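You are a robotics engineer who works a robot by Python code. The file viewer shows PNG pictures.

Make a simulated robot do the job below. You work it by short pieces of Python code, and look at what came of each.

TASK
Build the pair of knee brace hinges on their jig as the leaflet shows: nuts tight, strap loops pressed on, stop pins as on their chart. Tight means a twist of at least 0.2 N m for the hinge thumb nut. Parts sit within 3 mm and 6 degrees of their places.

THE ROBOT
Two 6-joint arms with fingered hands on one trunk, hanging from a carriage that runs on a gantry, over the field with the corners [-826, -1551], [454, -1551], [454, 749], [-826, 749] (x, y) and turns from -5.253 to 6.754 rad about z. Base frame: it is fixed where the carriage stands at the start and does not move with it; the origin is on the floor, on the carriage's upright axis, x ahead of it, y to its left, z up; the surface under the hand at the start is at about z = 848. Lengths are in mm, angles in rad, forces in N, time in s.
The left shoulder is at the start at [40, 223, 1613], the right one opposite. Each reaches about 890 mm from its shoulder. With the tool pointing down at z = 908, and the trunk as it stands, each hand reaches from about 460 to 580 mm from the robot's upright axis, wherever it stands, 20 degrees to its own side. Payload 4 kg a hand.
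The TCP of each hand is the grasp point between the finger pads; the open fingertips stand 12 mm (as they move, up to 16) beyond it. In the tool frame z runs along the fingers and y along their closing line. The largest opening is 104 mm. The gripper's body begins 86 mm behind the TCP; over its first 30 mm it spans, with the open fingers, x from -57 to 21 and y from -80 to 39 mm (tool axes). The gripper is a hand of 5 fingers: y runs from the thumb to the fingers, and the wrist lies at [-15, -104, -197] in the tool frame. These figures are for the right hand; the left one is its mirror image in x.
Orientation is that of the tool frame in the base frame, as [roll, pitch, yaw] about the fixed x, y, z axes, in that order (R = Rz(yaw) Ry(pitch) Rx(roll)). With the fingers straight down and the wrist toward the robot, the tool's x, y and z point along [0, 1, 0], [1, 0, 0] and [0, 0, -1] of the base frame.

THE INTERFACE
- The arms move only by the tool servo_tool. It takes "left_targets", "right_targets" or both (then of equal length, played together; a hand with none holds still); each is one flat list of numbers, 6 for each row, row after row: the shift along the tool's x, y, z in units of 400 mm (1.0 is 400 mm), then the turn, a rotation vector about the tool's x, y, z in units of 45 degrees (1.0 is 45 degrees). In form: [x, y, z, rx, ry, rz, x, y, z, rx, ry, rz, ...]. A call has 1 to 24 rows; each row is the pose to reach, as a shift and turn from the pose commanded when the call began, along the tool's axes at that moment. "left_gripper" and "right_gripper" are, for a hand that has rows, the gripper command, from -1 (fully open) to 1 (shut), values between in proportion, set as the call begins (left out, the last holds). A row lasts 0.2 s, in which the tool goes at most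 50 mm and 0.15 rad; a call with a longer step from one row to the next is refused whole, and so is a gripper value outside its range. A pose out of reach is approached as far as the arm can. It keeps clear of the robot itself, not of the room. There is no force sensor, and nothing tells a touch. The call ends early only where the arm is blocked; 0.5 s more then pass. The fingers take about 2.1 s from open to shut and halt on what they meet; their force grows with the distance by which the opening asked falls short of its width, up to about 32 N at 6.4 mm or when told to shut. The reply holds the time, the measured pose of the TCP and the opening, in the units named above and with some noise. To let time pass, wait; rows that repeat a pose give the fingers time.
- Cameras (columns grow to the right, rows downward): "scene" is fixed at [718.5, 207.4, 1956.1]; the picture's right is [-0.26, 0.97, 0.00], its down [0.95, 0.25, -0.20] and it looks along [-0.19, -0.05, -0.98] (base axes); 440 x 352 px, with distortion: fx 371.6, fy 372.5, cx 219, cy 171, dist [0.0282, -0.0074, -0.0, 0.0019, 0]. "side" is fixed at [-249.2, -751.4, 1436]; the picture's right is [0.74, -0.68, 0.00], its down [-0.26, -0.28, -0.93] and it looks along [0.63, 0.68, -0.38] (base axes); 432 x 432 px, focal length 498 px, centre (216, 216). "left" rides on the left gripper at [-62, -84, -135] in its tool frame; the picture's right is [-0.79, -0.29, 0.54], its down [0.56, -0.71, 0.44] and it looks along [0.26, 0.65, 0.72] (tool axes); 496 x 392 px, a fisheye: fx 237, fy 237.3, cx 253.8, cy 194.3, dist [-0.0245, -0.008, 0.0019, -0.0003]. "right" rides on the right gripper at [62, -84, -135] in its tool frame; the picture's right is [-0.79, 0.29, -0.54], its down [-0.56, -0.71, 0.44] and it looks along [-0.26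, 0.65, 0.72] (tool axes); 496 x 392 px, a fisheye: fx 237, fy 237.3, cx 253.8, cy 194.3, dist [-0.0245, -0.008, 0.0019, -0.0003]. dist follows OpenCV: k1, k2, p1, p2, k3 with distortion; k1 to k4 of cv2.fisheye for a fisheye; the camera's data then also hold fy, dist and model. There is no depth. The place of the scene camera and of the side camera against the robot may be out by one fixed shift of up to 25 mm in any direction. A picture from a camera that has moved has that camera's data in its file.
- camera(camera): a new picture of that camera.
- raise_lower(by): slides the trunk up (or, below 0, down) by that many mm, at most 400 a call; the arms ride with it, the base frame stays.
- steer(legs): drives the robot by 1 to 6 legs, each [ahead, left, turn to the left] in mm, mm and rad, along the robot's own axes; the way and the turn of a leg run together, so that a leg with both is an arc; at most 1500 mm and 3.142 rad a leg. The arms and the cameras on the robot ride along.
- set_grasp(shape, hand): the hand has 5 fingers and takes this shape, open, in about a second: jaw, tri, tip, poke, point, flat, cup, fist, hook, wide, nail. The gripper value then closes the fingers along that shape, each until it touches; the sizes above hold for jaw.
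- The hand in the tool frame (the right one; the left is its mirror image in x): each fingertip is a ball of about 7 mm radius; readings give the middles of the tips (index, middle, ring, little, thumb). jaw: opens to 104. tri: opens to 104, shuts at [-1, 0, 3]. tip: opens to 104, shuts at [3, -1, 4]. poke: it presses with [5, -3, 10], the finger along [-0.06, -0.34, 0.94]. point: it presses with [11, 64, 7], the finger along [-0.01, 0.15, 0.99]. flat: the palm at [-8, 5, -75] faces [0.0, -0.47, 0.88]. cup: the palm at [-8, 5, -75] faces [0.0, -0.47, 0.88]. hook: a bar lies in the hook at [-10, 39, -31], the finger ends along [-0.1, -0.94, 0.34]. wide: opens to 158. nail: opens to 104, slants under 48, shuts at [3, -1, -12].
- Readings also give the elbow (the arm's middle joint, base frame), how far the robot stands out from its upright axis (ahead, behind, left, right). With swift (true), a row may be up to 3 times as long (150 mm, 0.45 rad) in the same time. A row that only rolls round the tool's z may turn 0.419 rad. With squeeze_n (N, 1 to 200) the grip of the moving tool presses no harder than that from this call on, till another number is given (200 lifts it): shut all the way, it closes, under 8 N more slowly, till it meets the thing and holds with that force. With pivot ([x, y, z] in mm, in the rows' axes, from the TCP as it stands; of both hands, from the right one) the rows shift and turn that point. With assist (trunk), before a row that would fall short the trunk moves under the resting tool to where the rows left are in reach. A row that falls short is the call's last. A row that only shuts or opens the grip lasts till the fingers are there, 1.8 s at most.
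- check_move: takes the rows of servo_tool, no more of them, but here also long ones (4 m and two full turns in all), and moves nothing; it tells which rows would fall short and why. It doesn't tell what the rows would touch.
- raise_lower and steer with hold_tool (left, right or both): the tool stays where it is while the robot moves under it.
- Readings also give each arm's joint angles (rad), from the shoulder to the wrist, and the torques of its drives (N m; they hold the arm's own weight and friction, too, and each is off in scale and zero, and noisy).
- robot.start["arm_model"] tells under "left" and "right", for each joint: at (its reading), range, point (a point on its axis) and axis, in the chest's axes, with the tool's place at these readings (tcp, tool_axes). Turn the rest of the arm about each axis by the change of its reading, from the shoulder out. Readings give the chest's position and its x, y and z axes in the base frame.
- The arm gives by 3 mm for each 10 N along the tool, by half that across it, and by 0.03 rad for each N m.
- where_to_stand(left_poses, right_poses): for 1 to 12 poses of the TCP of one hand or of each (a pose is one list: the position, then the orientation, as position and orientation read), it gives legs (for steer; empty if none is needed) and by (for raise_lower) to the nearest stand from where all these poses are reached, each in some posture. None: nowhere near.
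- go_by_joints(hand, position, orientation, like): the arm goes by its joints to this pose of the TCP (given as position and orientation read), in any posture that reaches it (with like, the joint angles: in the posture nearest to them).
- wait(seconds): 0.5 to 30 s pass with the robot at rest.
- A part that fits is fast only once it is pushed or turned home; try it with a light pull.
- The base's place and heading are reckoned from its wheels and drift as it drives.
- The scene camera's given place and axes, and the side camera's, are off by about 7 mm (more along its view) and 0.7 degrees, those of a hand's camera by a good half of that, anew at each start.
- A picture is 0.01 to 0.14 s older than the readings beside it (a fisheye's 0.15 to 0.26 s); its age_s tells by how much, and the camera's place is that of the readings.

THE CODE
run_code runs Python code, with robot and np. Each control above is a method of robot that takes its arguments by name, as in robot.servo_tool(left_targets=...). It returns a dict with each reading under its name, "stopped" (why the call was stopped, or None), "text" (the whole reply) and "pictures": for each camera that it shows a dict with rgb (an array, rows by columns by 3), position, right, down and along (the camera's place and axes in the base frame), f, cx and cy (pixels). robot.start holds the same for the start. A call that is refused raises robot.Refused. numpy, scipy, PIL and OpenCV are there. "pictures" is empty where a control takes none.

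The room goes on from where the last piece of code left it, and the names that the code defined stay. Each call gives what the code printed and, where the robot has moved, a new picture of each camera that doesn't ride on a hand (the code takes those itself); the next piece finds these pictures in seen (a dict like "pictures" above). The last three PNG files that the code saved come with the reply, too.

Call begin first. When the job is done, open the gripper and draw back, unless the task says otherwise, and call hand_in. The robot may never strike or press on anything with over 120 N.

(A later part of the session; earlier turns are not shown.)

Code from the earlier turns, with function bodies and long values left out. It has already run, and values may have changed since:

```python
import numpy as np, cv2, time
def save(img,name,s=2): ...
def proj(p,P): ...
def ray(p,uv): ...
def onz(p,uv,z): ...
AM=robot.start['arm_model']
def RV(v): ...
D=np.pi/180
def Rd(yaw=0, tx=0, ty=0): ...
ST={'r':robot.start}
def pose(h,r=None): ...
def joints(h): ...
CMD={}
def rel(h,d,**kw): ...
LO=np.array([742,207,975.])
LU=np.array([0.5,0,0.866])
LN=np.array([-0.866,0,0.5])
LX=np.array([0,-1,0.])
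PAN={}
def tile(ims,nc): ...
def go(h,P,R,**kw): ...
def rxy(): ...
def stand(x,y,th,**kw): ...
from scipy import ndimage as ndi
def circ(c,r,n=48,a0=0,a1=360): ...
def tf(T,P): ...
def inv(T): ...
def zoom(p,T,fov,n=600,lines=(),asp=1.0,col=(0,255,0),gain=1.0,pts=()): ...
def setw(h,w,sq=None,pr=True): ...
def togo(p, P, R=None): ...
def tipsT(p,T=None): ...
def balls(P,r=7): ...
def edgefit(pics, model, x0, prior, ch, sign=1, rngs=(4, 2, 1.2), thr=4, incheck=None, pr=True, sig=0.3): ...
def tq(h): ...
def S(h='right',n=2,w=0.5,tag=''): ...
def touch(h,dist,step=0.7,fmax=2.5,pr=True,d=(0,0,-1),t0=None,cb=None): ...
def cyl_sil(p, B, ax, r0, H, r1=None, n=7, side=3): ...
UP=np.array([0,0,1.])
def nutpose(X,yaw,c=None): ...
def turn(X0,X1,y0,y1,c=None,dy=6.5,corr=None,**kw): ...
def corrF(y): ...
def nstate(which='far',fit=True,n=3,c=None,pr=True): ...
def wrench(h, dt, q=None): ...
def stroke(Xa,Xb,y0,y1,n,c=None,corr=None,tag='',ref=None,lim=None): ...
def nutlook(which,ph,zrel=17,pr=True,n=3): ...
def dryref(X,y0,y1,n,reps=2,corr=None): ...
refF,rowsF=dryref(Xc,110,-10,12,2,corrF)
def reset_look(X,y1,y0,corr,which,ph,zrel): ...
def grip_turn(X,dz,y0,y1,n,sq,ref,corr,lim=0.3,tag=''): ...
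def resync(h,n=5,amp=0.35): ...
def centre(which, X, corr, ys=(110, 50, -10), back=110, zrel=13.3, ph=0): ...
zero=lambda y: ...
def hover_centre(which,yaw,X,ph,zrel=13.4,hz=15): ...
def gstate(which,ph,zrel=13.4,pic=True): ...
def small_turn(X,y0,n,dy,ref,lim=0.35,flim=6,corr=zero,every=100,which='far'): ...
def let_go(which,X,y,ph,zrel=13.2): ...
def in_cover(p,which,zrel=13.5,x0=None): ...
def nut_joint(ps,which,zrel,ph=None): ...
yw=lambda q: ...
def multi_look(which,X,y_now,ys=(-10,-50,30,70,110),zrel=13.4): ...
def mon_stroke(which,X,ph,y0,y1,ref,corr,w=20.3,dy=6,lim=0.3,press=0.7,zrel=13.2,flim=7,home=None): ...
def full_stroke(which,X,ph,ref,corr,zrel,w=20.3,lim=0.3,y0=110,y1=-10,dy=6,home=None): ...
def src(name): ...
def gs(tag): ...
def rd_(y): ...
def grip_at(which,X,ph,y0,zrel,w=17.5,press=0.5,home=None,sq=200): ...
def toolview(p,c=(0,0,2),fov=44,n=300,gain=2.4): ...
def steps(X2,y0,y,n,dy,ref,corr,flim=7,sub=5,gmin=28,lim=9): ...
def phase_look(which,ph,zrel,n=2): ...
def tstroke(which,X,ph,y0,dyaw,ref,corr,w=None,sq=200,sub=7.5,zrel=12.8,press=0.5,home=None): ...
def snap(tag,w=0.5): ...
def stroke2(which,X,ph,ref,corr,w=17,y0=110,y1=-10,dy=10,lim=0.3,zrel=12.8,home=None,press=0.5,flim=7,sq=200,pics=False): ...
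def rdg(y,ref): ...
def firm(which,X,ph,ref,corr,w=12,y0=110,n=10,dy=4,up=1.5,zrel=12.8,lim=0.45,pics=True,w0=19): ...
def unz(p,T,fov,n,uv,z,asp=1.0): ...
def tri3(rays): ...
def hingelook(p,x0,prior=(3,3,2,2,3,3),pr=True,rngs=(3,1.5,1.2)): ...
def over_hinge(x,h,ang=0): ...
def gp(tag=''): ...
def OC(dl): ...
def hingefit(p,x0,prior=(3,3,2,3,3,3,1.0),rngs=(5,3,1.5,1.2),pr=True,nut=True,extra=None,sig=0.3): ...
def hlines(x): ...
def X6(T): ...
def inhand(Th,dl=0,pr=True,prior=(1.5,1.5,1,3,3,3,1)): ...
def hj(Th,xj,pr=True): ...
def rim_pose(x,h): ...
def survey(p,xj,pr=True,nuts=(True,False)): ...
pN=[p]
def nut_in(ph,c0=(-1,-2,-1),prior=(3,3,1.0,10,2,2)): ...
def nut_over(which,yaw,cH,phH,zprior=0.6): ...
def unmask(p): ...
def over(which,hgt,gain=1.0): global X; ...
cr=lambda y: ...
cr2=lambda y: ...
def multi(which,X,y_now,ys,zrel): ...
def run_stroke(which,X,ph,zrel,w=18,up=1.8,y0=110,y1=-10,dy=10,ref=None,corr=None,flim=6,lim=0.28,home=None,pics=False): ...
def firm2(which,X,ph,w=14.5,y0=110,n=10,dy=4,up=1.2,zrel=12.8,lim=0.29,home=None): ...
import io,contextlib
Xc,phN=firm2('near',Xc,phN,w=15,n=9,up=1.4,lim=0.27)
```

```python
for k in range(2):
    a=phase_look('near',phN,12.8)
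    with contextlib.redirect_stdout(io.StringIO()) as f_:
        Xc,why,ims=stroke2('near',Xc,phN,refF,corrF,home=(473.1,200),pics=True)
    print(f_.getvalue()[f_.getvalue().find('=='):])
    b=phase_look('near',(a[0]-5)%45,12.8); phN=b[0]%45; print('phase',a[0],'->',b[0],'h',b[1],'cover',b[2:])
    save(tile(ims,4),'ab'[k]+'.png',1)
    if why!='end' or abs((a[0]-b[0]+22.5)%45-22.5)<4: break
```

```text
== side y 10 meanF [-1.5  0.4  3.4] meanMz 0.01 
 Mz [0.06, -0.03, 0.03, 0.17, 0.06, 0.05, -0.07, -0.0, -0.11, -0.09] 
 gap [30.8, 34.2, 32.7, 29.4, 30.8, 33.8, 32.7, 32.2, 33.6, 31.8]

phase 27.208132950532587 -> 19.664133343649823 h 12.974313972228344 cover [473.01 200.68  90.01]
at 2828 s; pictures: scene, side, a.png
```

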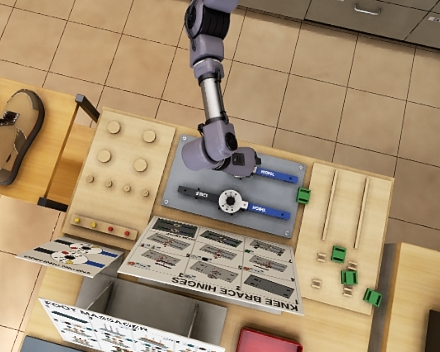

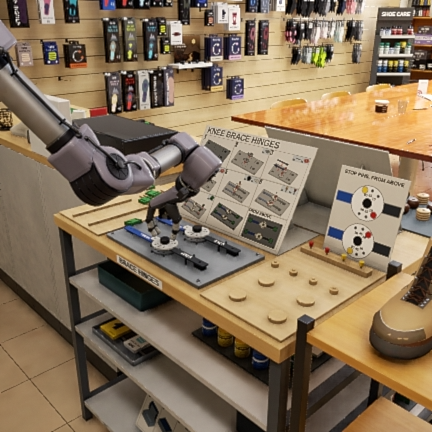

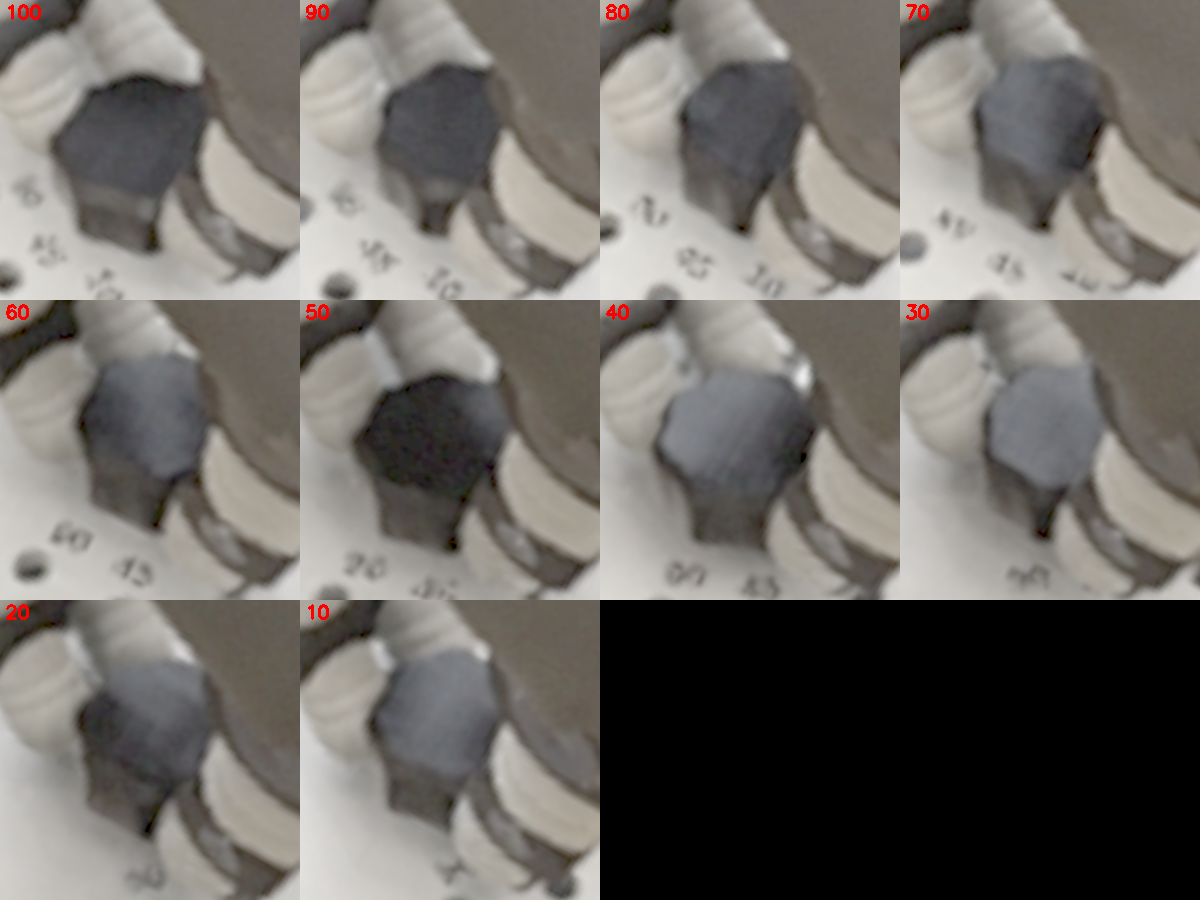

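```python
XU=Xc+[0,0,15.5]; turn(XU,XU,110,75)
Xc,phN=firm2('near',Xc,phN,w=15,y0=75,n=10,dy=5,up=1.5,lim=0.27)
```

```text
75.0 F [-1.5  0.5  1.5] Mz 0.04 gap 32.5 w 18.0 [8.4, 15.3, 2.4, -10.6, 16.8, 3.9, 0.2, -16.5, 3.1]
 70.0 F [-2.8  2.4  1.9] Mz 0.27 gap 32.4 w 17.4 [8.4, 15.3, 2.4, -10.6, 16.8, 3.9, -1.8, -16.3, 2.6]
 65.0 F [-4.   1.4  1.5] Mz 0.23 gap 31.3 w 18.1 [7.4, 13.6, 3.6, -10.3, 18.0, 3.9, -1.6, -15.5, 1.8]
 60.0 F [-3.3  0.7  0.8] Mz 0.34 gap 32.8 w 18.6 [7.4, 13.6, 3.6, -10.3, 18.0, 3.9, -1.9, -17.0, 2.5]
 55.0 F [-2.9  2.4 -0.8] Mz 0.25 gap 32.8 w 18.1 [7.4, 13.6, 3.6, -10.3, 18.0, 3.9, -1.9, -17.0, 2.5]
tight
== meanMz 0.27 phase 19.9 -> 18.5 h 12.8 12.8 cover [472.8 200.2  90.3]
at 2851 s; pictures: scene, side, a.png
```

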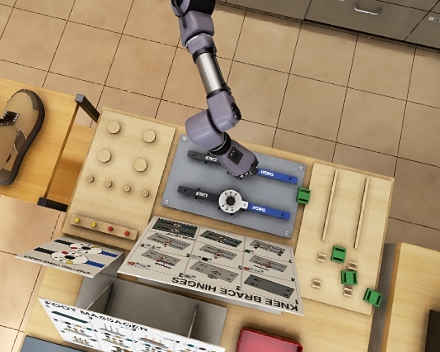

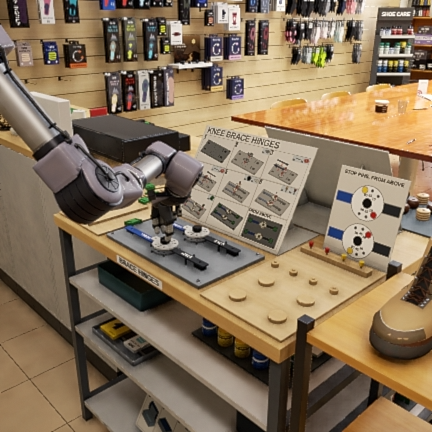

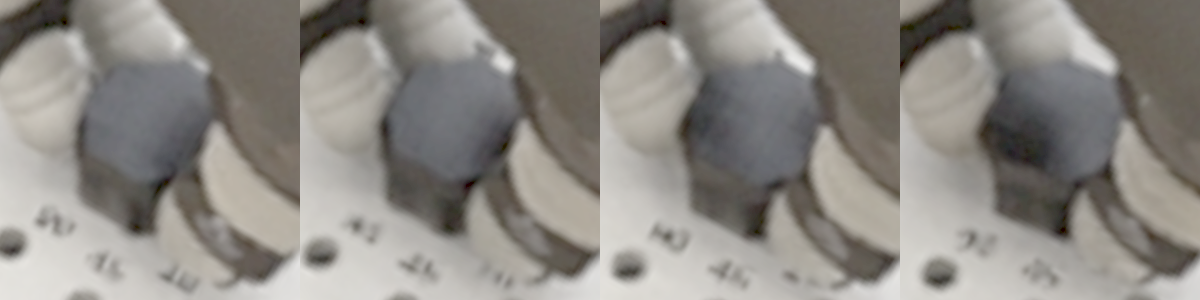

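```python
go('right',CMD['right'][0]+[0,0,45],Rd(15,-1.3),step=15,verbose=False)
ims=[zoom(q,[753,yy,868],60,300,gain=1.3) for q in pN for yy in (-50,-105,-160,-215)]
save(tile(ims,4),'a.png',1)
print(type(PAN), PAN if not isinstance(PAN,np.ndarray) else PAN.shape, LO, LU, LN, LX)
```

```text
[0, 0, 0]]], shape=(392, 496, 3), dtype=uint8)}, 3: {'position': array([ 644.9,  115.1, 1088.2]), 'right': array([-0.41, -0.35,  0.85]), 'down': array([-0.61, -0.59, -0.53]), 'along': array([ 0.68, -0.73,  0.03]), 'f': 237.0, 'cx': 253.8, 'cy': 194.3, 'fy': 237.3, 'dist': array([-0.02, -0.01,  0.  , -0.  ]), 'model': 'fisheye', 'age_s': 0.202, 'rgb': array([[[0, 0, 0],
        [0, 0, 0],
        [0, 0, 0],
        ...,
        [0, 0, 0],
        [0, 0, 0],
        [0, 0, 0]],

       [[0, 0, 0],
        [0, 0, 0],
        [0, 0, 0],
        ...,
        [0, 0, 0],
        [0, 0, 0],
        [0, 0, 0]],

       [[0, 0, 0],
        [0, 0, 0],
        [0, 0, 0],
        ...,
        [0, 0, 0],
        [0, 0, 0],
        [0, 0, 0]],

       ...,

       [[1, 0, 1],
        [0, 0, 0],
        [0, 0, 0],
        ...,
        [0, 0, 0],
        [0, 0, 0],
        [0, 0, 0]],

       [[0, 0, 0],
        [0, 0, 0],
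        [0, 0, 0],
        ...,
        [0, 0, 0],
        [0, 0, 0],
        [0, 0, 0]],

       [[0, 0, 0],
        [0, 0, 0],
        [0, 0, 0],
        ...,
        [0, 0, 0],
        [0, 0, 0],
        [0, 0, 0]]], shape=(392, 496, 3), dtype=uint8)}, 6: {'position': array([ 599.5,  112.5, 1012.8]), 'right': array([-0.41, -0.35,  0.84]), 'down': array([-0.61, -0.58, -0.53]), 'along': array([ 0.68, -0.73,  0.03]), 'f': 237.0, 'cx': 253.8, 'cy': 194.3, 'fy': 237.3, 'dist': array([-0.02, -0.01,  0.  , -0.  ]), 'model': 'fisheye', 'age_s': 0.189, 'rgb': array([[[1, 0, 0],
        [0, 0, 0],
        [1, 0, 0],
        ...,
        [0, 0, 0],
        [0, 0, 0],
        [0, 0, 0]],

       [[0, 0, 0],
        [0, 0, 0],
        [1, 0, 0],
        ...,
        [0, 0, 0],
        [0, 0, 0],
        [0, 0, 0]],

       [[0, 0, 0],
        [0, 0, 0],
        [0, 0, 0],
        ...,
        [0, 0, 0],
        [0, 0, 0],
        [0, 0, 0]],

       ...,

       [[0, 0, 0],
        [0, 0, 0],
        [0, 0, 0],
        ...,
        [0, 0, 0],
        [0, 0, 0],
        [0, 0, 0]],

       [[0, 0, 0],
        [0, 0, 0],
        [0, 0, 0],
        ...,
        [0, 0, 0],
        [0, 0, 0],
        [0, 0, 0]],

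       [[0, 0, 0],
        [1, 0, 0],
        [0, 0, 0],
        ...,
        [0, 0, 0],
        [0, 0, 0],
        [0, 0, 0]]], shape=(392, 496, 3), dtype=uint8)}, 5: {'position': array([ 598.9,  247.5, 1012.3]), 'right': array([-0.41, -0.35,  0.85]), 'down': array([-0.61, -0.58, -0.53]), 'along': array([ 0.68, -0.73,  0.03]), 'f': 237.0, 'cx': 253.8, 'cy': 194.3, 'fy': 237.3, 'dist': array([-0.02, -0.01,  0.  , -0.  ]), 'model': 'fisheye', 'age_s': 0.212, 'rgb': array([[[0, 0, 0],
        [0, 0, 0],
        [0, 0, 0],
        ...,
        [0, 0, 0],
        [0, 0, 0],
        [0, 0, 0]],

       [[0, 0, 0],
        [0, 0, 0],
        [0, 0, 0],
        ...,
        [0, 0, 0],
        [0, 0, 0],
        [0, 0, 0]],

       [[0, 0, 0],
        [0, 0, 0],
        [0, 0, 0],
        ...,
        [0, 0, 0],
        [0, 0, 0],
        [0, 0, 0]],

       ...,

       [[0, 0, 0],
        [0, 0, 0],
        [0, 0, 0],
        ...,
        [0, 0, 0],
        [0, 0, 0],
        [0, 0, 0]],

       [[0, 0, 0],
        [0, 0, 0],
        [0, 0, 0],
        ...,
        [0, 0, 0],
        [0, 0, 0],
        [0, 0, 0]],

       [[0, 0, 0],
        [0, 0, 0],
        [0, 0, 0],
        ...,
        [0, 0, 0],
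        [0, 0, 0],
        [0, 0, 0]]], shape=(392, 496, 3), dtype=uint8)}, 4: {'position': array([ 598.7,  384.8, 1010.5]), 'right': array([-0.41, -0.35,  0.84]), 'down': array([-0.61, -0.59, -0.53]), 'along': array([ 0.68, -0.73,  0.03]), 'f': 237.0, 'cx': 253.8, 'cy': 194.3, 'fy': 237.3, 'dist': array([-0.02, -0.01,  0.  , -0.  ]), 'model': 'fisheye', 'age_s': 0.216, 'rgb': array([[[0, 1, 0],
        [0, 0, 0],
        [0, 0, 0],
        ...,
        [0, 0, 0],
        [0, 0, 0],
        [0, 0, 0]],

       [[0, 0, 0],
        [0, 0, 0],
        [0, 0, 0],
        ...,
        [0, 0, 0],
        [0, 0, 0],
        [0, 0, 0]],

       [[0, 0, 0],
        [0, 0, 0],
        [0, 0, 0],
        ...,
        [0, 0, 0],
        [0, 0, 0],
        [0, 0, 0]],

       ...,

       [[0, 0, 1],
        [0, 0, 0],
        [0, 0, 0],
        ...,
        [0, 0, 0],
        [0, 0, 0],
        [0, 0, 0]],

       [[0, 0, 0],
        [0, 1, 0],
        [1, 1, 0],
        ...,
        [0, 0, 0],
        [0, 1, 0],
        [0, 1, 0]],

       [[0, 0, 0],
        [1, 1, 0],
        [0, 0, 0],
        ...,
        [0, 0, 0],
        [0, 0, 0],
        [0, 0, 0]]], shape=(392, 496, 3), dtype=uint8)}, 7: {'position': array([555.8, 382.7, 948.1]), 'right': array([-0.41, -0.35,  0.84]), 'down': array([-0.61, -0.59, -0.54]), 'along': array([ 0.68, -0.73,  0.03]), 'f': 237.0, 'cx': 253.8, 'cy': 194.3, 'fy': 237.3, 'dist': array([-0.02, -0.01,  0.  , -0.  ]), 'model': 'fisheye', 'age_s': 0.22, 'rgb': array([[[0, 0, 0],
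        [0, 0, 0],
        [0, 0, 0],
        ...,
        [0, 0, 0],
        [1, 0, 0],
        [0, 0, 0]],

       [[0, 0, 0],
        [0, 0, 0],
        [0, 0, 0],
        ...,
        [0, 0, 0],
        [0, 0, 0],
        [0, 0, 0]],

       [[0, 0, 0],
        [0, 0, 0],
        [0, 0, 0],
        ...,
        [0, 0, 0],
        [0, 0, 0],
        [0, 0, 0]],

       ...,

       [[0, 0, 0],
        [0, 0, 0],
        [0, 0, 0],
        ...,
        [0, 0, 0],
        [0, 0, 0],
        [0, 0, 0]],

       [[0, 0, 0],
        [0, 0, 0],
        [0, 0, 0],
        ...,
        [0, 0, 0],
        [0, 0, 0],
        [0, 0, 0]],

       [[0, 0, 0],
        [0, 0, 0],
        [0, 0, 0],
        ...,
        [0, 0, 0],
        [0, 0, 0],
        [0, 0, 0]]], shape=(392, 496, 3), dtype=uint8)}, 8: {'position': array([556.2, 248. , 948.2]), 'right': array([-0.41, -0.35,  0.84]), 'down': array([-0.61, -0.58, -0.53]), 'along': array([ 0.68, -0.73,  0.03]), 'f': 237.0, 'cx': 253.8, 'cy': 194.3, 'fy': 237.3, 'dist': array([-0.02, -0.01,  0.  , -0.  ]), 'model': 'fisheye', 'age_s': 0.192, 'rgb': array([[[0, 0, 0],
        [0, 0, 0],
        [1, 1, 0],
        ...,
        [0, 0, 0],
        [0, 0, 0],
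        [0, 0, 0]],

       [[0, 0, 0],
        [0, 0, 0],
        [0, 0, 0],
        ...,
        [0, 0, 0],
        [0, 0, 0],
        [0, 0, 0]],

       [[0, 0, 0],
        [0, 0, 0],
        [0, 0, 0],
        ...,
        [0, 0, 0],
        [0, 0, 0],
        [0, 0, 0]],

       ...,

       [[0, 0, 0],
        [0, 0, 0],
        [0, 0, 0],
        ...,
        [1, 0, 0],
        [0, 0, 0],
        [0, 0, 0]],

       [[0, 0, 0],
        [0, 0, 0],
        [0, 0, 0],
        ...,
        [0, 0, 0],
        [0, 0, 0],
        [0, 0, 0]],

       [[0, 0, 0],
        [0, 0, 0],
        [0, 0, 0],
        ...,
        [0, 0, 1],
        [0, 0, 0],
        [0, 0, 0]]], shape=(392, 496, 3), dtype=uint8)}, 9: {'position': array([555.2, 111.7, 947.1]), 'right': array([-0.41, -0.35,  0.85]), 'down': array([-0.61, -0.59, -0.53]), 'along': array([ 0.68, -0.73,  0.03]), 'f': 237.0, 'cx': 253.8, 'cy': 194.3, 'fy': 237.3, 'dist': array([-0.02, -0.01,  0.  , -0.  ]), 'model': 'fisheye', 'age_s': 0.213, 'rgb': array([[[0, 0, 0],
        [0, 0, 0],
        [0, 0, 0],
        ...,
        [0, 0, 1],
        [0, 0, 0],
        [0, 0, 1]],

       [[0, 0, 0],
        [0, 0, 0],
        [0, 0, 0],
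        ...,
        [0, 0, 0],
        [0, 0, 0],
        [0, 1, 1]],

       [[0, 0, 0],
        [0, 0, 0],
        [0, 0, 0],
        ...,
        [0, 0, 0],
        [0, 0, 1],
        [0, 0, 1]],

       ...,

       [[0, 1, 1],
        [0, 1, 0],
        [0, 0, 0],
        ...,
        [1, 0, 0],
        [1, 0, 0],
        [0, 0, 1]],

       [[0, 0, 1],
        [0, 0, 0],
        [0, 0, 0],
        ...,
        [1, 0, 0],
        [1, 0, 0],
        [0, 0, 0]],

       [[0, 0, 0],
        [0, 0, 0],
        [0, 0, 0],
        ...,
        [0, 0, 0],
        [0, 0, 0],
        [1, 0, 1]]], shape=(392, 496, 3), dtype=uint8)}} [742. 207. 975.] [0.5  0.   0.87] [-0.87  0.    0.5 ] [ 0. -1.  0.]
at 2853 s; pictures: scene, side, a.png
```

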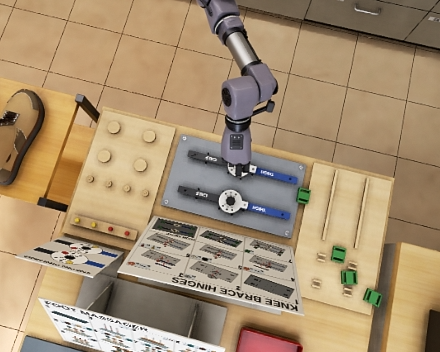

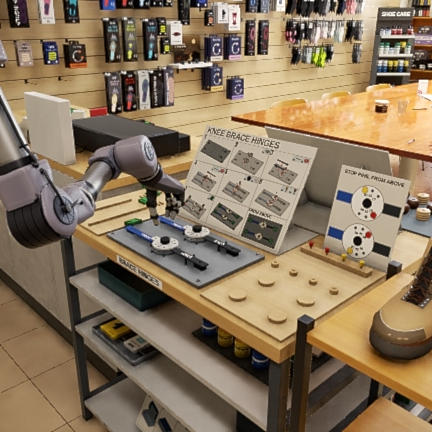

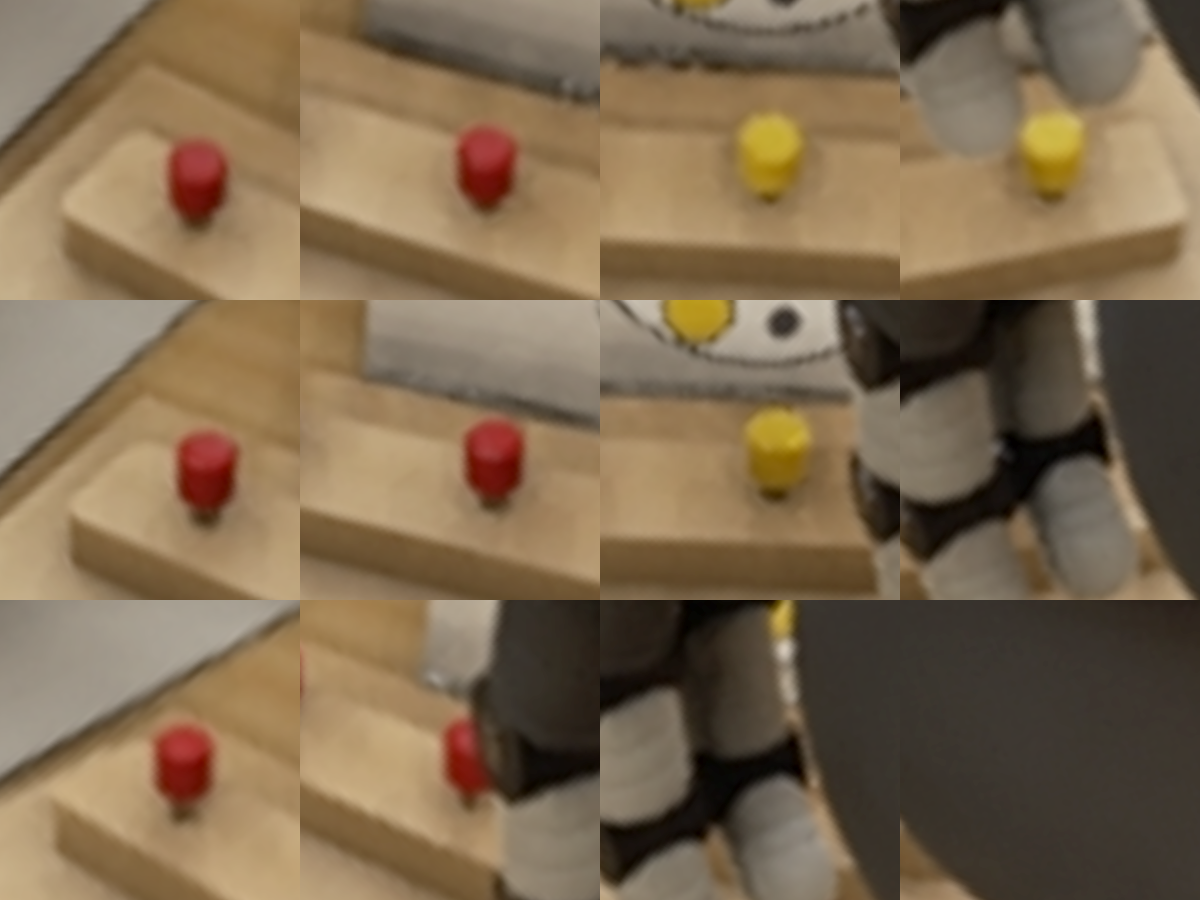

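```python
print(rxy(),pose('right')[0])
a=rxy(); stand(a[0],0,a[2]); a=rxy(); stand(120,0,a[2]); print(rxy(),pose('right')[0])
pP=[]
for P,yaw in (((715,-125,915),0),((725,-125,912),-45),((715,-135,912),45),((715,-190,915),0),((725,-190,912),-45),((715,-70,915),0)):
    go('right',np.array(P,float),Rd(yaw,-2),step=15,verbose=False); pP.append(S('right',4))
save(tile([q['rgb'] for q in pP],3),'a.png',1)
src('cyl_sil'); src('arc')
```

```text
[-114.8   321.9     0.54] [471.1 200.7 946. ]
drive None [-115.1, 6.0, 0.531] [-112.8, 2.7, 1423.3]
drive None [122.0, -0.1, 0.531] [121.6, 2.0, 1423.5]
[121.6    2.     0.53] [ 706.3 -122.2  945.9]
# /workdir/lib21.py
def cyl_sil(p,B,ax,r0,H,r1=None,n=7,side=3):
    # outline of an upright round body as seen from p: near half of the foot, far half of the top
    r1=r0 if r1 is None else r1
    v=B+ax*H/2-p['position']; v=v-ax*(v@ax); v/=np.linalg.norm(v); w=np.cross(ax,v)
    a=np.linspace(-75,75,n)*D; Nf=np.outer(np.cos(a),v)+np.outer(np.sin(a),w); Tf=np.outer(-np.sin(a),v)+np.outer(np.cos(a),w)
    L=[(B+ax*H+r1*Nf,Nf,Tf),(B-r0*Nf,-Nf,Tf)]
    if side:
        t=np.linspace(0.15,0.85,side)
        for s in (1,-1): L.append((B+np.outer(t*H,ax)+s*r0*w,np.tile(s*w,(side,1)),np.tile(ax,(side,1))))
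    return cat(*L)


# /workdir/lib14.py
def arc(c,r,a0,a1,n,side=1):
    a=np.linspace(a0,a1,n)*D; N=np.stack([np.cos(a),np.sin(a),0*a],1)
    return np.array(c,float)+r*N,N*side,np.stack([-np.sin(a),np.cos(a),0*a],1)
at 2873 s; pictures: scene, side, a.png
```

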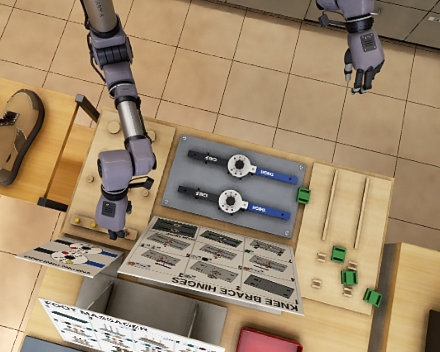

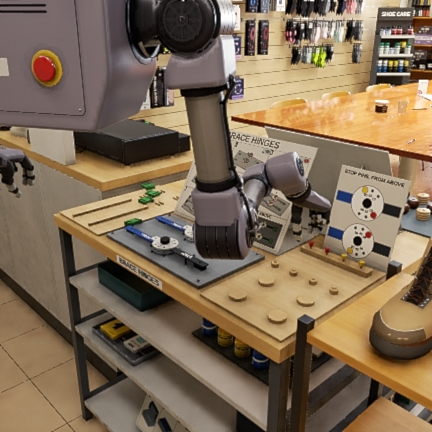

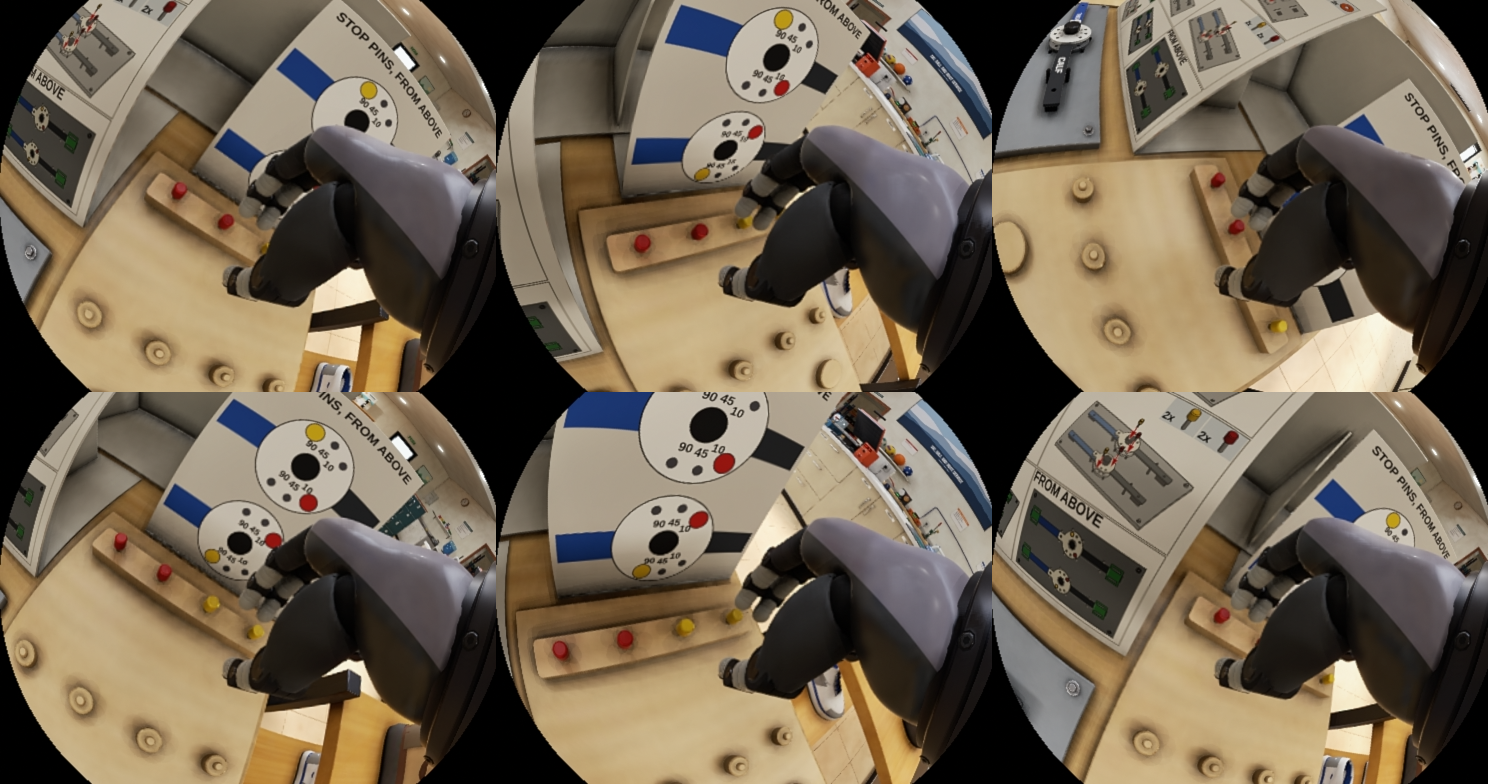

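```python
CHP={'r':[1,-1.0,0],'y':[0.3,0.5,-1.0]}
PIN={'R':6.0,'H':12.0}
def pin_axis(x): return RV([x[3]*D,x[4]*D,0])@UP
def head_geom(p,x,R=None,H=None):
    ax=pin_axis(x); R=R or PIN['R']; H=H or PIN['H']; G=cyl_sil(p,np.array(x[:3])-ax*H,ax,R,H,n=9,side=3); return G[0],G[1],G[2],np.ones(len(G[0]),bool)
def head_lines(x,L=0,rs=2.3):
    T=(np.array(x[:3],float),RV([x[3]*D,x[4]*D,0])); out=[tf(T,circ([0,0,0],PIN['R'],24)),tf(T,circ([0,0,-PIN['H']],PIN['R'],24))]
    if L: out.append(tf(T,circ([0,0,-PIN['H']-L],rs,16)))
    return out
XP={}
for k,(yy,col) in enumerate(((-55,'r'),(-110,'r'),(-165,'y'),(-220,'y'))):
    rays=[]
    for q in pP:
        uv=proj(q,np.array([755,yy,872.])).round().astype(int)
        if not(15<uv[0]<480 and 15<uv[1]<377) or q['occ'][uv[1],uv[0]]: continue
        g=q['rgb'].astype(float)@np.array(CHP[col]); w=g[uv[1]-14:uv[1]+15,uv[0]-14:uv[0]+15]; m=w>(75 if col=='r' else 85)
        if m.sum()<30: continue
        c=np.array(ndi.center_of_mass(m))[::-1]+uv-14; rays.append((q,(np.asarray(q['position']),ray(q,c))))
    X0,res=tri3([r for _,r in rays]); print(k,X0,res)
    m=lambda x,p:head_geom(p,np.r_[x[:3],0,0],x[3],x[4])
    x,ob=edgefit([q for q,_ in rays],m,[X0[0],X0[1],X0[2]+6,6,12],(2,2,2,1,2),CHP[col],1,rngs=(2.5,1.5,1.0),thr=6); XP[k]=x
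save(tile([zoom(q,XP[k][:3]-[0,0,10],45,300,lines=head_lines(np.r_[XP[k][:3],0,0]),gain=1.3) for k in (1,2) for q in (pP[0],pP[1],pP[3],pP[4])],4),'a.png',1)
print('chart bottom',onz(pP[4],np.array([[559-496,597-392],[733-496,578-392]],float),846),onz(pP[3],np.array([[148,532-392]],float),846))
print('chart top left',tri3([(np.asarray(q['position']),ray(q,np.array(u,float))) for q,u in ((pP[0],(327,3)),(pP[2],(1409-992,79)),(pP[5],(1372-992,431-392)))]))
print('top yellow',tri3([(np.asarray(q['position']),ray(q,np.array(u,float))) for q,u in ((pP[0],(369,91)),(pP[1],(783-496,20)),(pP[3],(316,432-392)),(pP[5],(1394-992,521-392)))]))
print('low nut',tri3([(np.asarray(q['position']),ray(q,np.array(u,float))) for q,u in ((pP[1],(725-496,150)),(pP[3],(240,543-392)),(pP[4],(664-496,542-392)))]))
```

```text
0 [750.2  -63.87 873.49] [0.6, 1.1, 0.2, 0.9, 0.9, 1.4]
edge [749.16 -65.2  878.44   5.55   9.45] n 132 med 0.29 inl 0.70 sd [0.07 0.05 0.19 0.05 0.3 ]
1 [ 749.11 -115.16  874.45] [1.4, 0.8, 0.1, 0.8, 0.4]
edge [ 749.32 -115.08  878.32    5.46    9.45] n 105 med 0.26 inl 0.79 sd [0.09 0.06 0.23 0.05 0.31]
2 [ 749.65 -165.67  875.41] [0.2, 0.2]
edge [ 749.2  -164.85  878.67    5.54   10.44] n 48 med 0.26 inl 0.62 sd [0.12 0.12 0.37 0.08 0.48]
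3 [ 749.73 -215.96  875.84] [0.4, 0.4]
edge [ 749.84 -215.58  878.02    5.54    9.73] n 48 med 0.23 inl 0.83 sd [0.62 0.34 0.83 0.1  0.39]
chart bottom [[ 801.45  -66.1   846.  ]
 [ 800.53 -253.68  846.  ]] [[800.01 -70.51 846.  ]]
chart top left (array([ 858.84,  -64.42, 1060.9 ]), [7.5, 5.2, 2.4])
top yellow (array([ 848.03, -145.51, 1019.49]), [1.2, 0.7, 1.4, 0.7])
low nut (array([ 817.62, -159.69,  892.22]), [0.6, 0.6, 0.0])
at 2873 s; pictures: a.png
```

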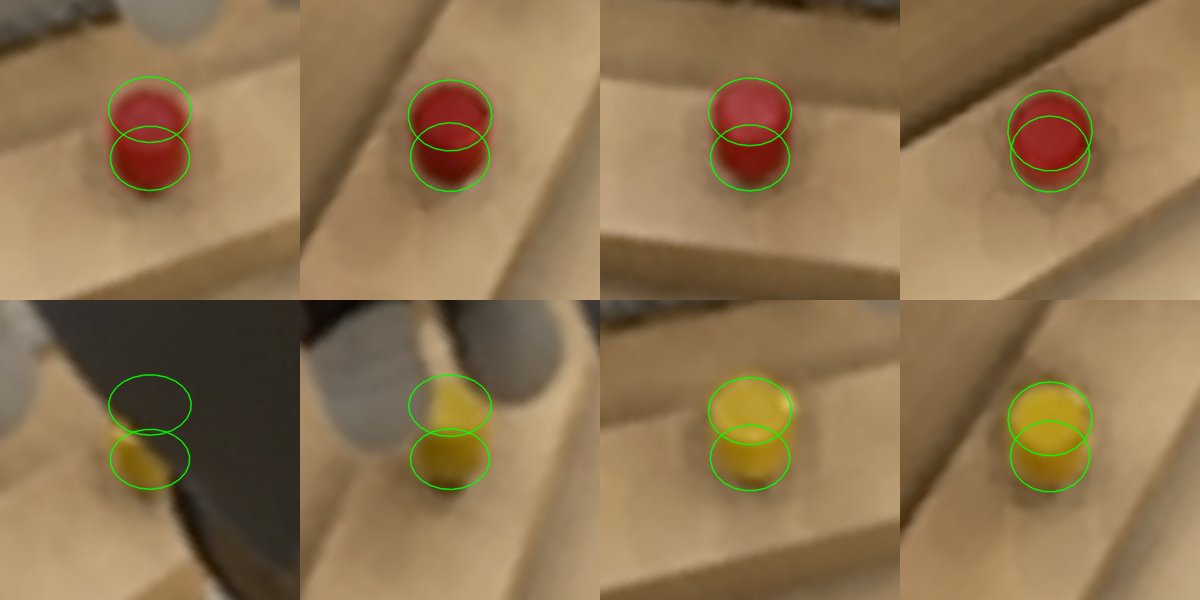

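```python
PIN={'R':5.5,'H':9.7}
cP=np.array([-1.6,1.0,-1.0])
def head_fit(p,x0,col,prior=(3,3,0.3,0.1,0.1),pr=False,rngs=(2.5,1.5,1.0)):
    x,ob=edgefit([p],lambda x,p:head_geom(p,x),x0,prior,CHP[col],1,rngs=rngs,thr=6,pr=pr); return x,ob[0]
def pin_hover(k,col,yaw=0,tx=-3):
    R=Rd(yaw,tx); setw('right',22,sq=200,pr=False); x=np.r_[XP[k][:2],878.4,0,0]
    go('right',x[:3]-R@cP+[0,0,28],R,step=12,verbose=False); resync('right'); Ps=[]
    p=S('right',3); uv=proj(p,x[:3]-[0,0,5]).round().astype(int); g=p['rgb'].astype(float)@np.array(CHP[col]); m=g[uv[1]-20:uv[1]+21,uv[0]-20:uv[0]+21]>(70 if col=='r' else 80)
    c=np.array(ndi.center_of_mass(m))[::-1]+uv-20; x[:2]=onz(p,c,873.5)[:2]; print('first',x,m.sum())
    for dz in (20,17,16):
        x,ob=head_fit(p,np.r_[x[:2],878.4,0,0],col); Pc,_=togo(p,x[:3]-R@cP,R); Ps.append(Pc); print(x[:3],ob[2].sum(),Pc); go('right',Pc+[0,0,dz],R,step=6,verbose=False); p=S('right',3)
    x,ob=head_fit(p,np.r_[x[:2],878.4,0,0],col); Pc,_=togo(p,x[:3]-R@cP,R); Ps.append(Pc); print(x[:3],ob[2].sum(),Pc)
    return p,x,np.mean(Ps[1:],0),R
p,x,Pg,R=pin_hover(1,'r')
save(zoom(p,x[:3]+[0,0,3],70,600,lines=head_lines(x)+balls(tipsT(p)[[0,1,4]]),gain=1.3),'a.png',1)
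```

```text
resync [ 0.65 -1.2  -0.59] [ 0.29 -0.13 -0.1 ]
first [ 750.6  -114.35  878.4     0.      0.  ] 119
[ 749.25 -114.92  878.36] 16 [ 748.74 -114.23  877.18]
[ 748.59 -114.95  878.38] 15 [ 748.34 -114.46  877.55]
[ 749.78 -114.85  878.38] 16 [ 748.83 -114.91  875.72]
[ 748.75 -114.59  878.39] 16 [ 748.47 -113.95  877.06]
at 2883 s; pictures: scene, side, a.png
```

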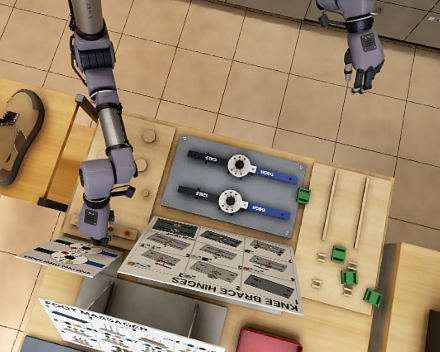

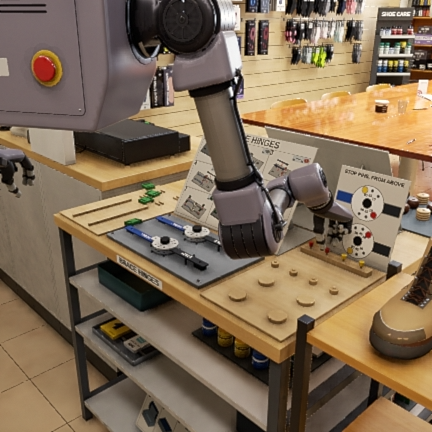

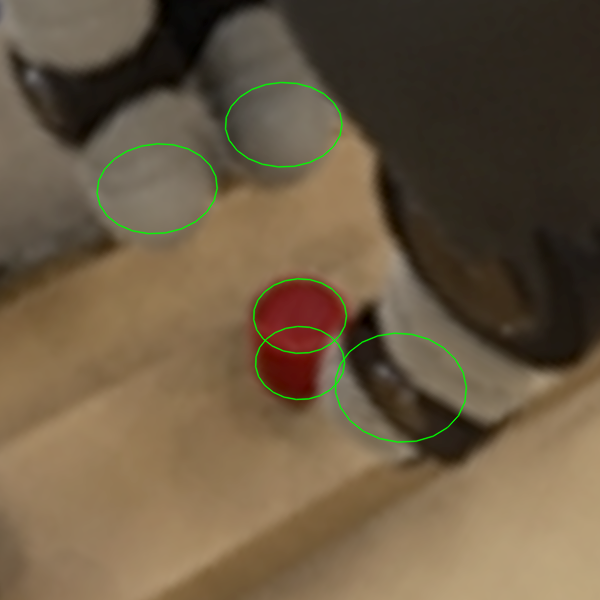

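```python
go('right',Pg+[0,0,4],R,step=3,verbose=False); hit=touch('right',4,0.8,2.0)
if hit: rel('right',[0,0,1.6],verbose=False)
t0=tq('right'); ims=[]
def pin_in(col,c0,prior=(2,2,0.3,0.1,0.1),tilt=(0,0),pr=True,n=3):
    p=S('right',n); x,ob=head_fit(unmask(p),np.r_[tf(p['T'],c0),tilt],col,prior=prior,rngs=(2,1.5,1.0)); c=tf(inv(p['T']),x[:3])
    if pr: print('head in tool',c,'tilt',x[3:],'n',ob[2].sum())
    return p,x,c
for w in (22,13,8,3):
    setw('right',w,sq=4,pr=False); gp(w); p,x,c=pin_in('r',cP); ims.append(zoom(p,x[:3]-[0,0,8],55,450,lines=head_lines(x),gain=1.5))
save(tile(ims,2),'a.png',1)
```

```text
touch 880.0:-0.7 879.2:-1.0 878.4:1.0 877.6:-0.2 876.8:2.1 F [-1.78  0.36  2.08] read [ 748.3 -114.   875.4] 
22 gap 37.3 w 21.9 [7.3, 18.4, 3.7, -10.1, 17.9, 2.7, -0.3, -19.2, 3.2] F [ 1.8 -0.6 -2.1]
head in tool [-1.92  1.95 -0.95] tilt [ 0. -0.] n 16
13 gap 27.4 w 11.8 [6.7, 14.1, 3.4, -10.7, 12.9, 4.3, 0.2, -13.9, 3.6] F [ 1.8  0.1 -2.5]
head in tool [-1.51  3.19 -1.02] tilt [ 0.01 -0.  ] n 18
8 gap 21.4 w 8.0 [5.9, 11.1, 4.1, -9.5, 10.1, 2.7, -0.5, -10.8, 2.2] F [ 2.1 -0.3 -2.5]
head in tool [-1.64  2.86 -0.95] tilt [ 0. -0.] n 14
3 gap 20.9 w 8.2 [6.3, 10.2, 3.3, -10.7, 10.2, 3.5, -0.2, -10.7, 2.2] F [ 1.9 -0.1 -2.5]
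head in tool [-1.78  3.16 -0.94] tilt [ 0. -0.] n 14
at 2893 s; pictures: scene, side, a.png
```

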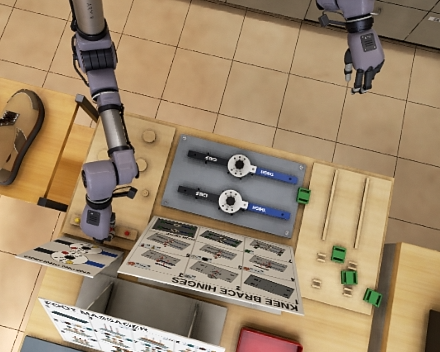

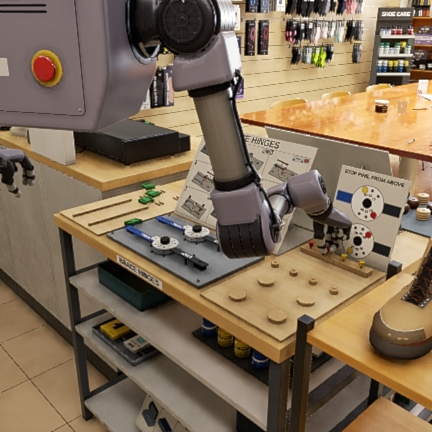

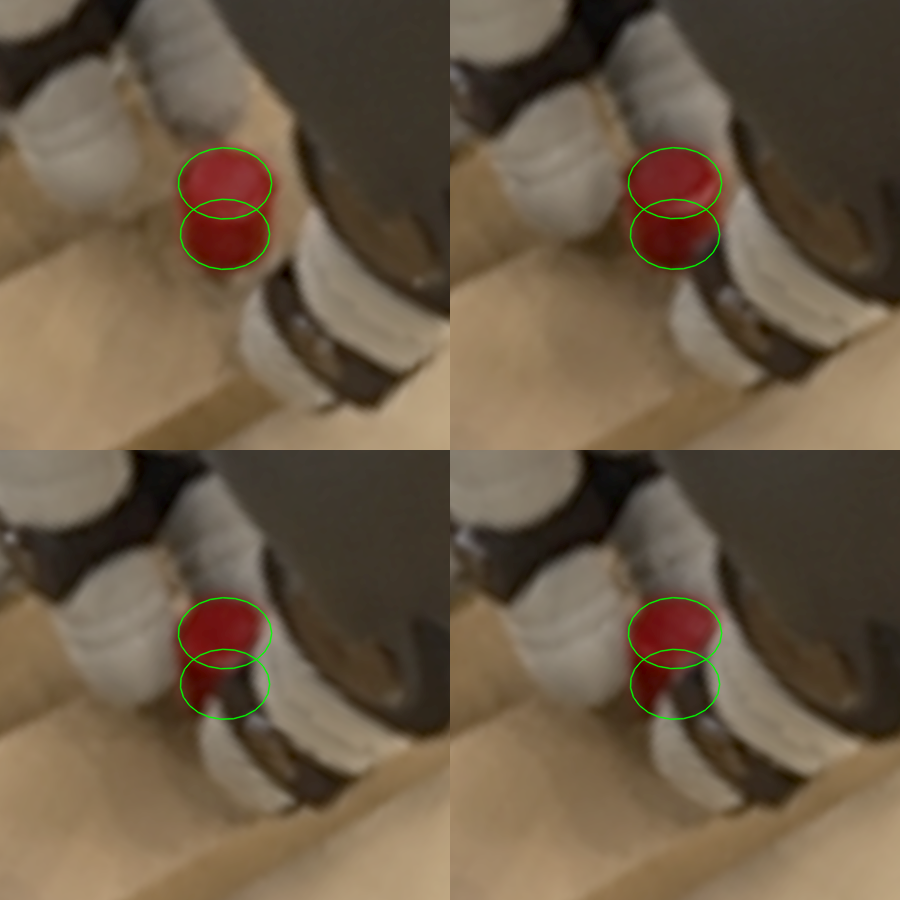

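```python
t0=tq('right')
for k in range(4):
    rel('right',[0,0,5],step=2,verbose=False); gp(k)
rel('right',[-5,0,20],step=5,verbose=False); p,x,cH=pin_in('r',[-1.7,2.8,-1.4]); gp()
ps_=robot.camera(camera='side')['pictures']['side']
save(tile([zoom(p,x[:3]-[0,0,12],60,500,lines=head_lines(x,20),gain=1.5),zoom(ps_,x[:3]-[0,0,12],120,500)],2),'a.png',1)
```

```text
0 gap 21.1 w 7.6 [6.3, 10.2, 3.3, -10.7, 10.2, 3.5, 0.3, -10.9, 2.8] F [-1.5  0.5  1.1]
1 gap 21.1 w 7.6 [6.3, 10.2, 3.3, -10.7, 10.2, 3.5, 0.3, -10.9, 2.8] F [-1.8  0.8  1.9]
2 gap 21.1 w 7.6 [6.3, 10.2, 3.3, -10.7, 10.2, 3.5, 0.3, -10.9, 2.8] F [ 0.   0.3 -0.8]
3 gap 21.1 w 7.6 [6.3, 10.2, 3.3, -10.7, 10.2, 3.5, 0.3, -10.9, 2.8] F [-2.1  1.   1.9]
head in tool [-1.47  2.76 -1.41] tilt [ 0. -0.] n 14
 gap 20.9 w 7.5 [4.8, 10.2, 4.2, -10.7, 10.2, 3.5, 0.1, -10.7, 2.3] F [-1.   0.3  0.9]
at 2899 s; pictures: scene, side, a.png
```

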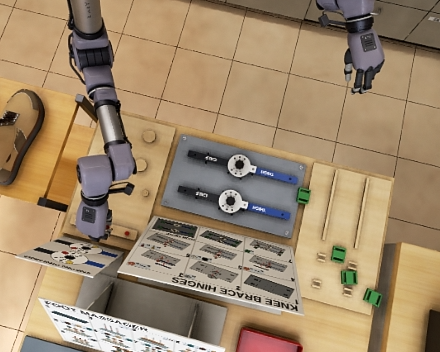

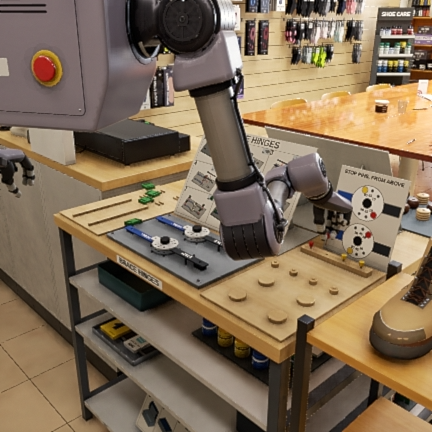

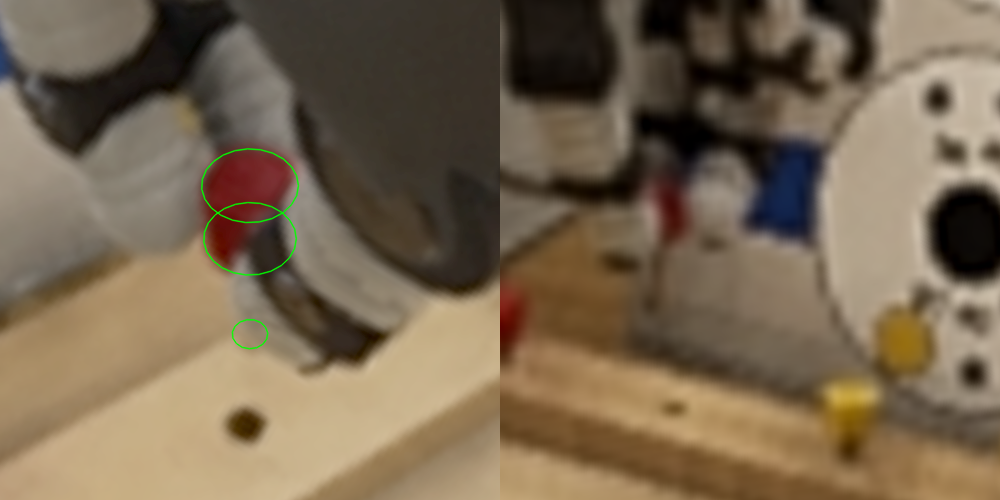

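```python
src('fk'); src('camtool'); src('occ_of'); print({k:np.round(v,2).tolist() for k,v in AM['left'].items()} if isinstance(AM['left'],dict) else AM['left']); print(CMD['left'],joints('left'),joints('right'),ST['r']['left_shape'])
```

```text
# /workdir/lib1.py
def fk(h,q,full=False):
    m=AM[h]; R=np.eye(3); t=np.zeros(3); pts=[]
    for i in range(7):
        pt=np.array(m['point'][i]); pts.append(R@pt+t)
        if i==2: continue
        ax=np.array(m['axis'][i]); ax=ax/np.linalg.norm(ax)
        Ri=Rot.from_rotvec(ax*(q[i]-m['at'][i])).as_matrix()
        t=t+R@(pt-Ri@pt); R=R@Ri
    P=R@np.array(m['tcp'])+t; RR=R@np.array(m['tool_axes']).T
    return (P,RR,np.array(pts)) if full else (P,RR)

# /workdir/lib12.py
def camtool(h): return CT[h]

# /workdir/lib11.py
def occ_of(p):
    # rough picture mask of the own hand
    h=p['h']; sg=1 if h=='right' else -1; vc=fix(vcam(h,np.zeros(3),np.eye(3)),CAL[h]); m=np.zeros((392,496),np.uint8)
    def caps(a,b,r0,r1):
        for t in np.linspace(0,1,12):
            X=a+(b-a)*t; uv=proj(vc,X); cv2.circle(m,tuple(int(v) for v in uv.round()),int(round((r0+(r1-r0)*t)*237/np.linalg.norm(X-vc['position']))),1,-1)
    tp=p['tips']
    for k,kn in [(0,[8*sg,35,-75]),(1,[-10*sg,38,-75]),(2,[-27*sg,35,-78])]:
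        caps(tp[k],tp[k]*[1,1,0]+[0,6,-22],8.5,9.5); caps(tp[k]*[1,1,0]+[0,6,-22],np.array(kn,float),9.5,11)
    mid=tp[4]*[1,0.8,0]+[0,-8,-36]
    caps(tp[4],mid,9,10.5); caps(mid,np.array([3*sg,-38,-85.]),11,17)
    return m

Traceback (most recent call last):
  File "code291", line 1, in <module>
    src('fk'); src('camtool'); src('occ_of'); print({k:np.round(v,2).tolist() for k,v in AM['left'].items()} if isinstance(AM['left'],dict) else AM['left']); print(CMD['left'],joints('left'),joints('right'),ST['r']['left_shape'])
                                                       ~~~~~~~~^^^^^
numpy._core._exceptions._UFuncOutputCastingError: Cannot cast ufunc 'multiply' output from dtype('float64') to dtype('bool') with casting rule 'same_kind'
at 2899 s; pictures: none, as the robot has not moved
```

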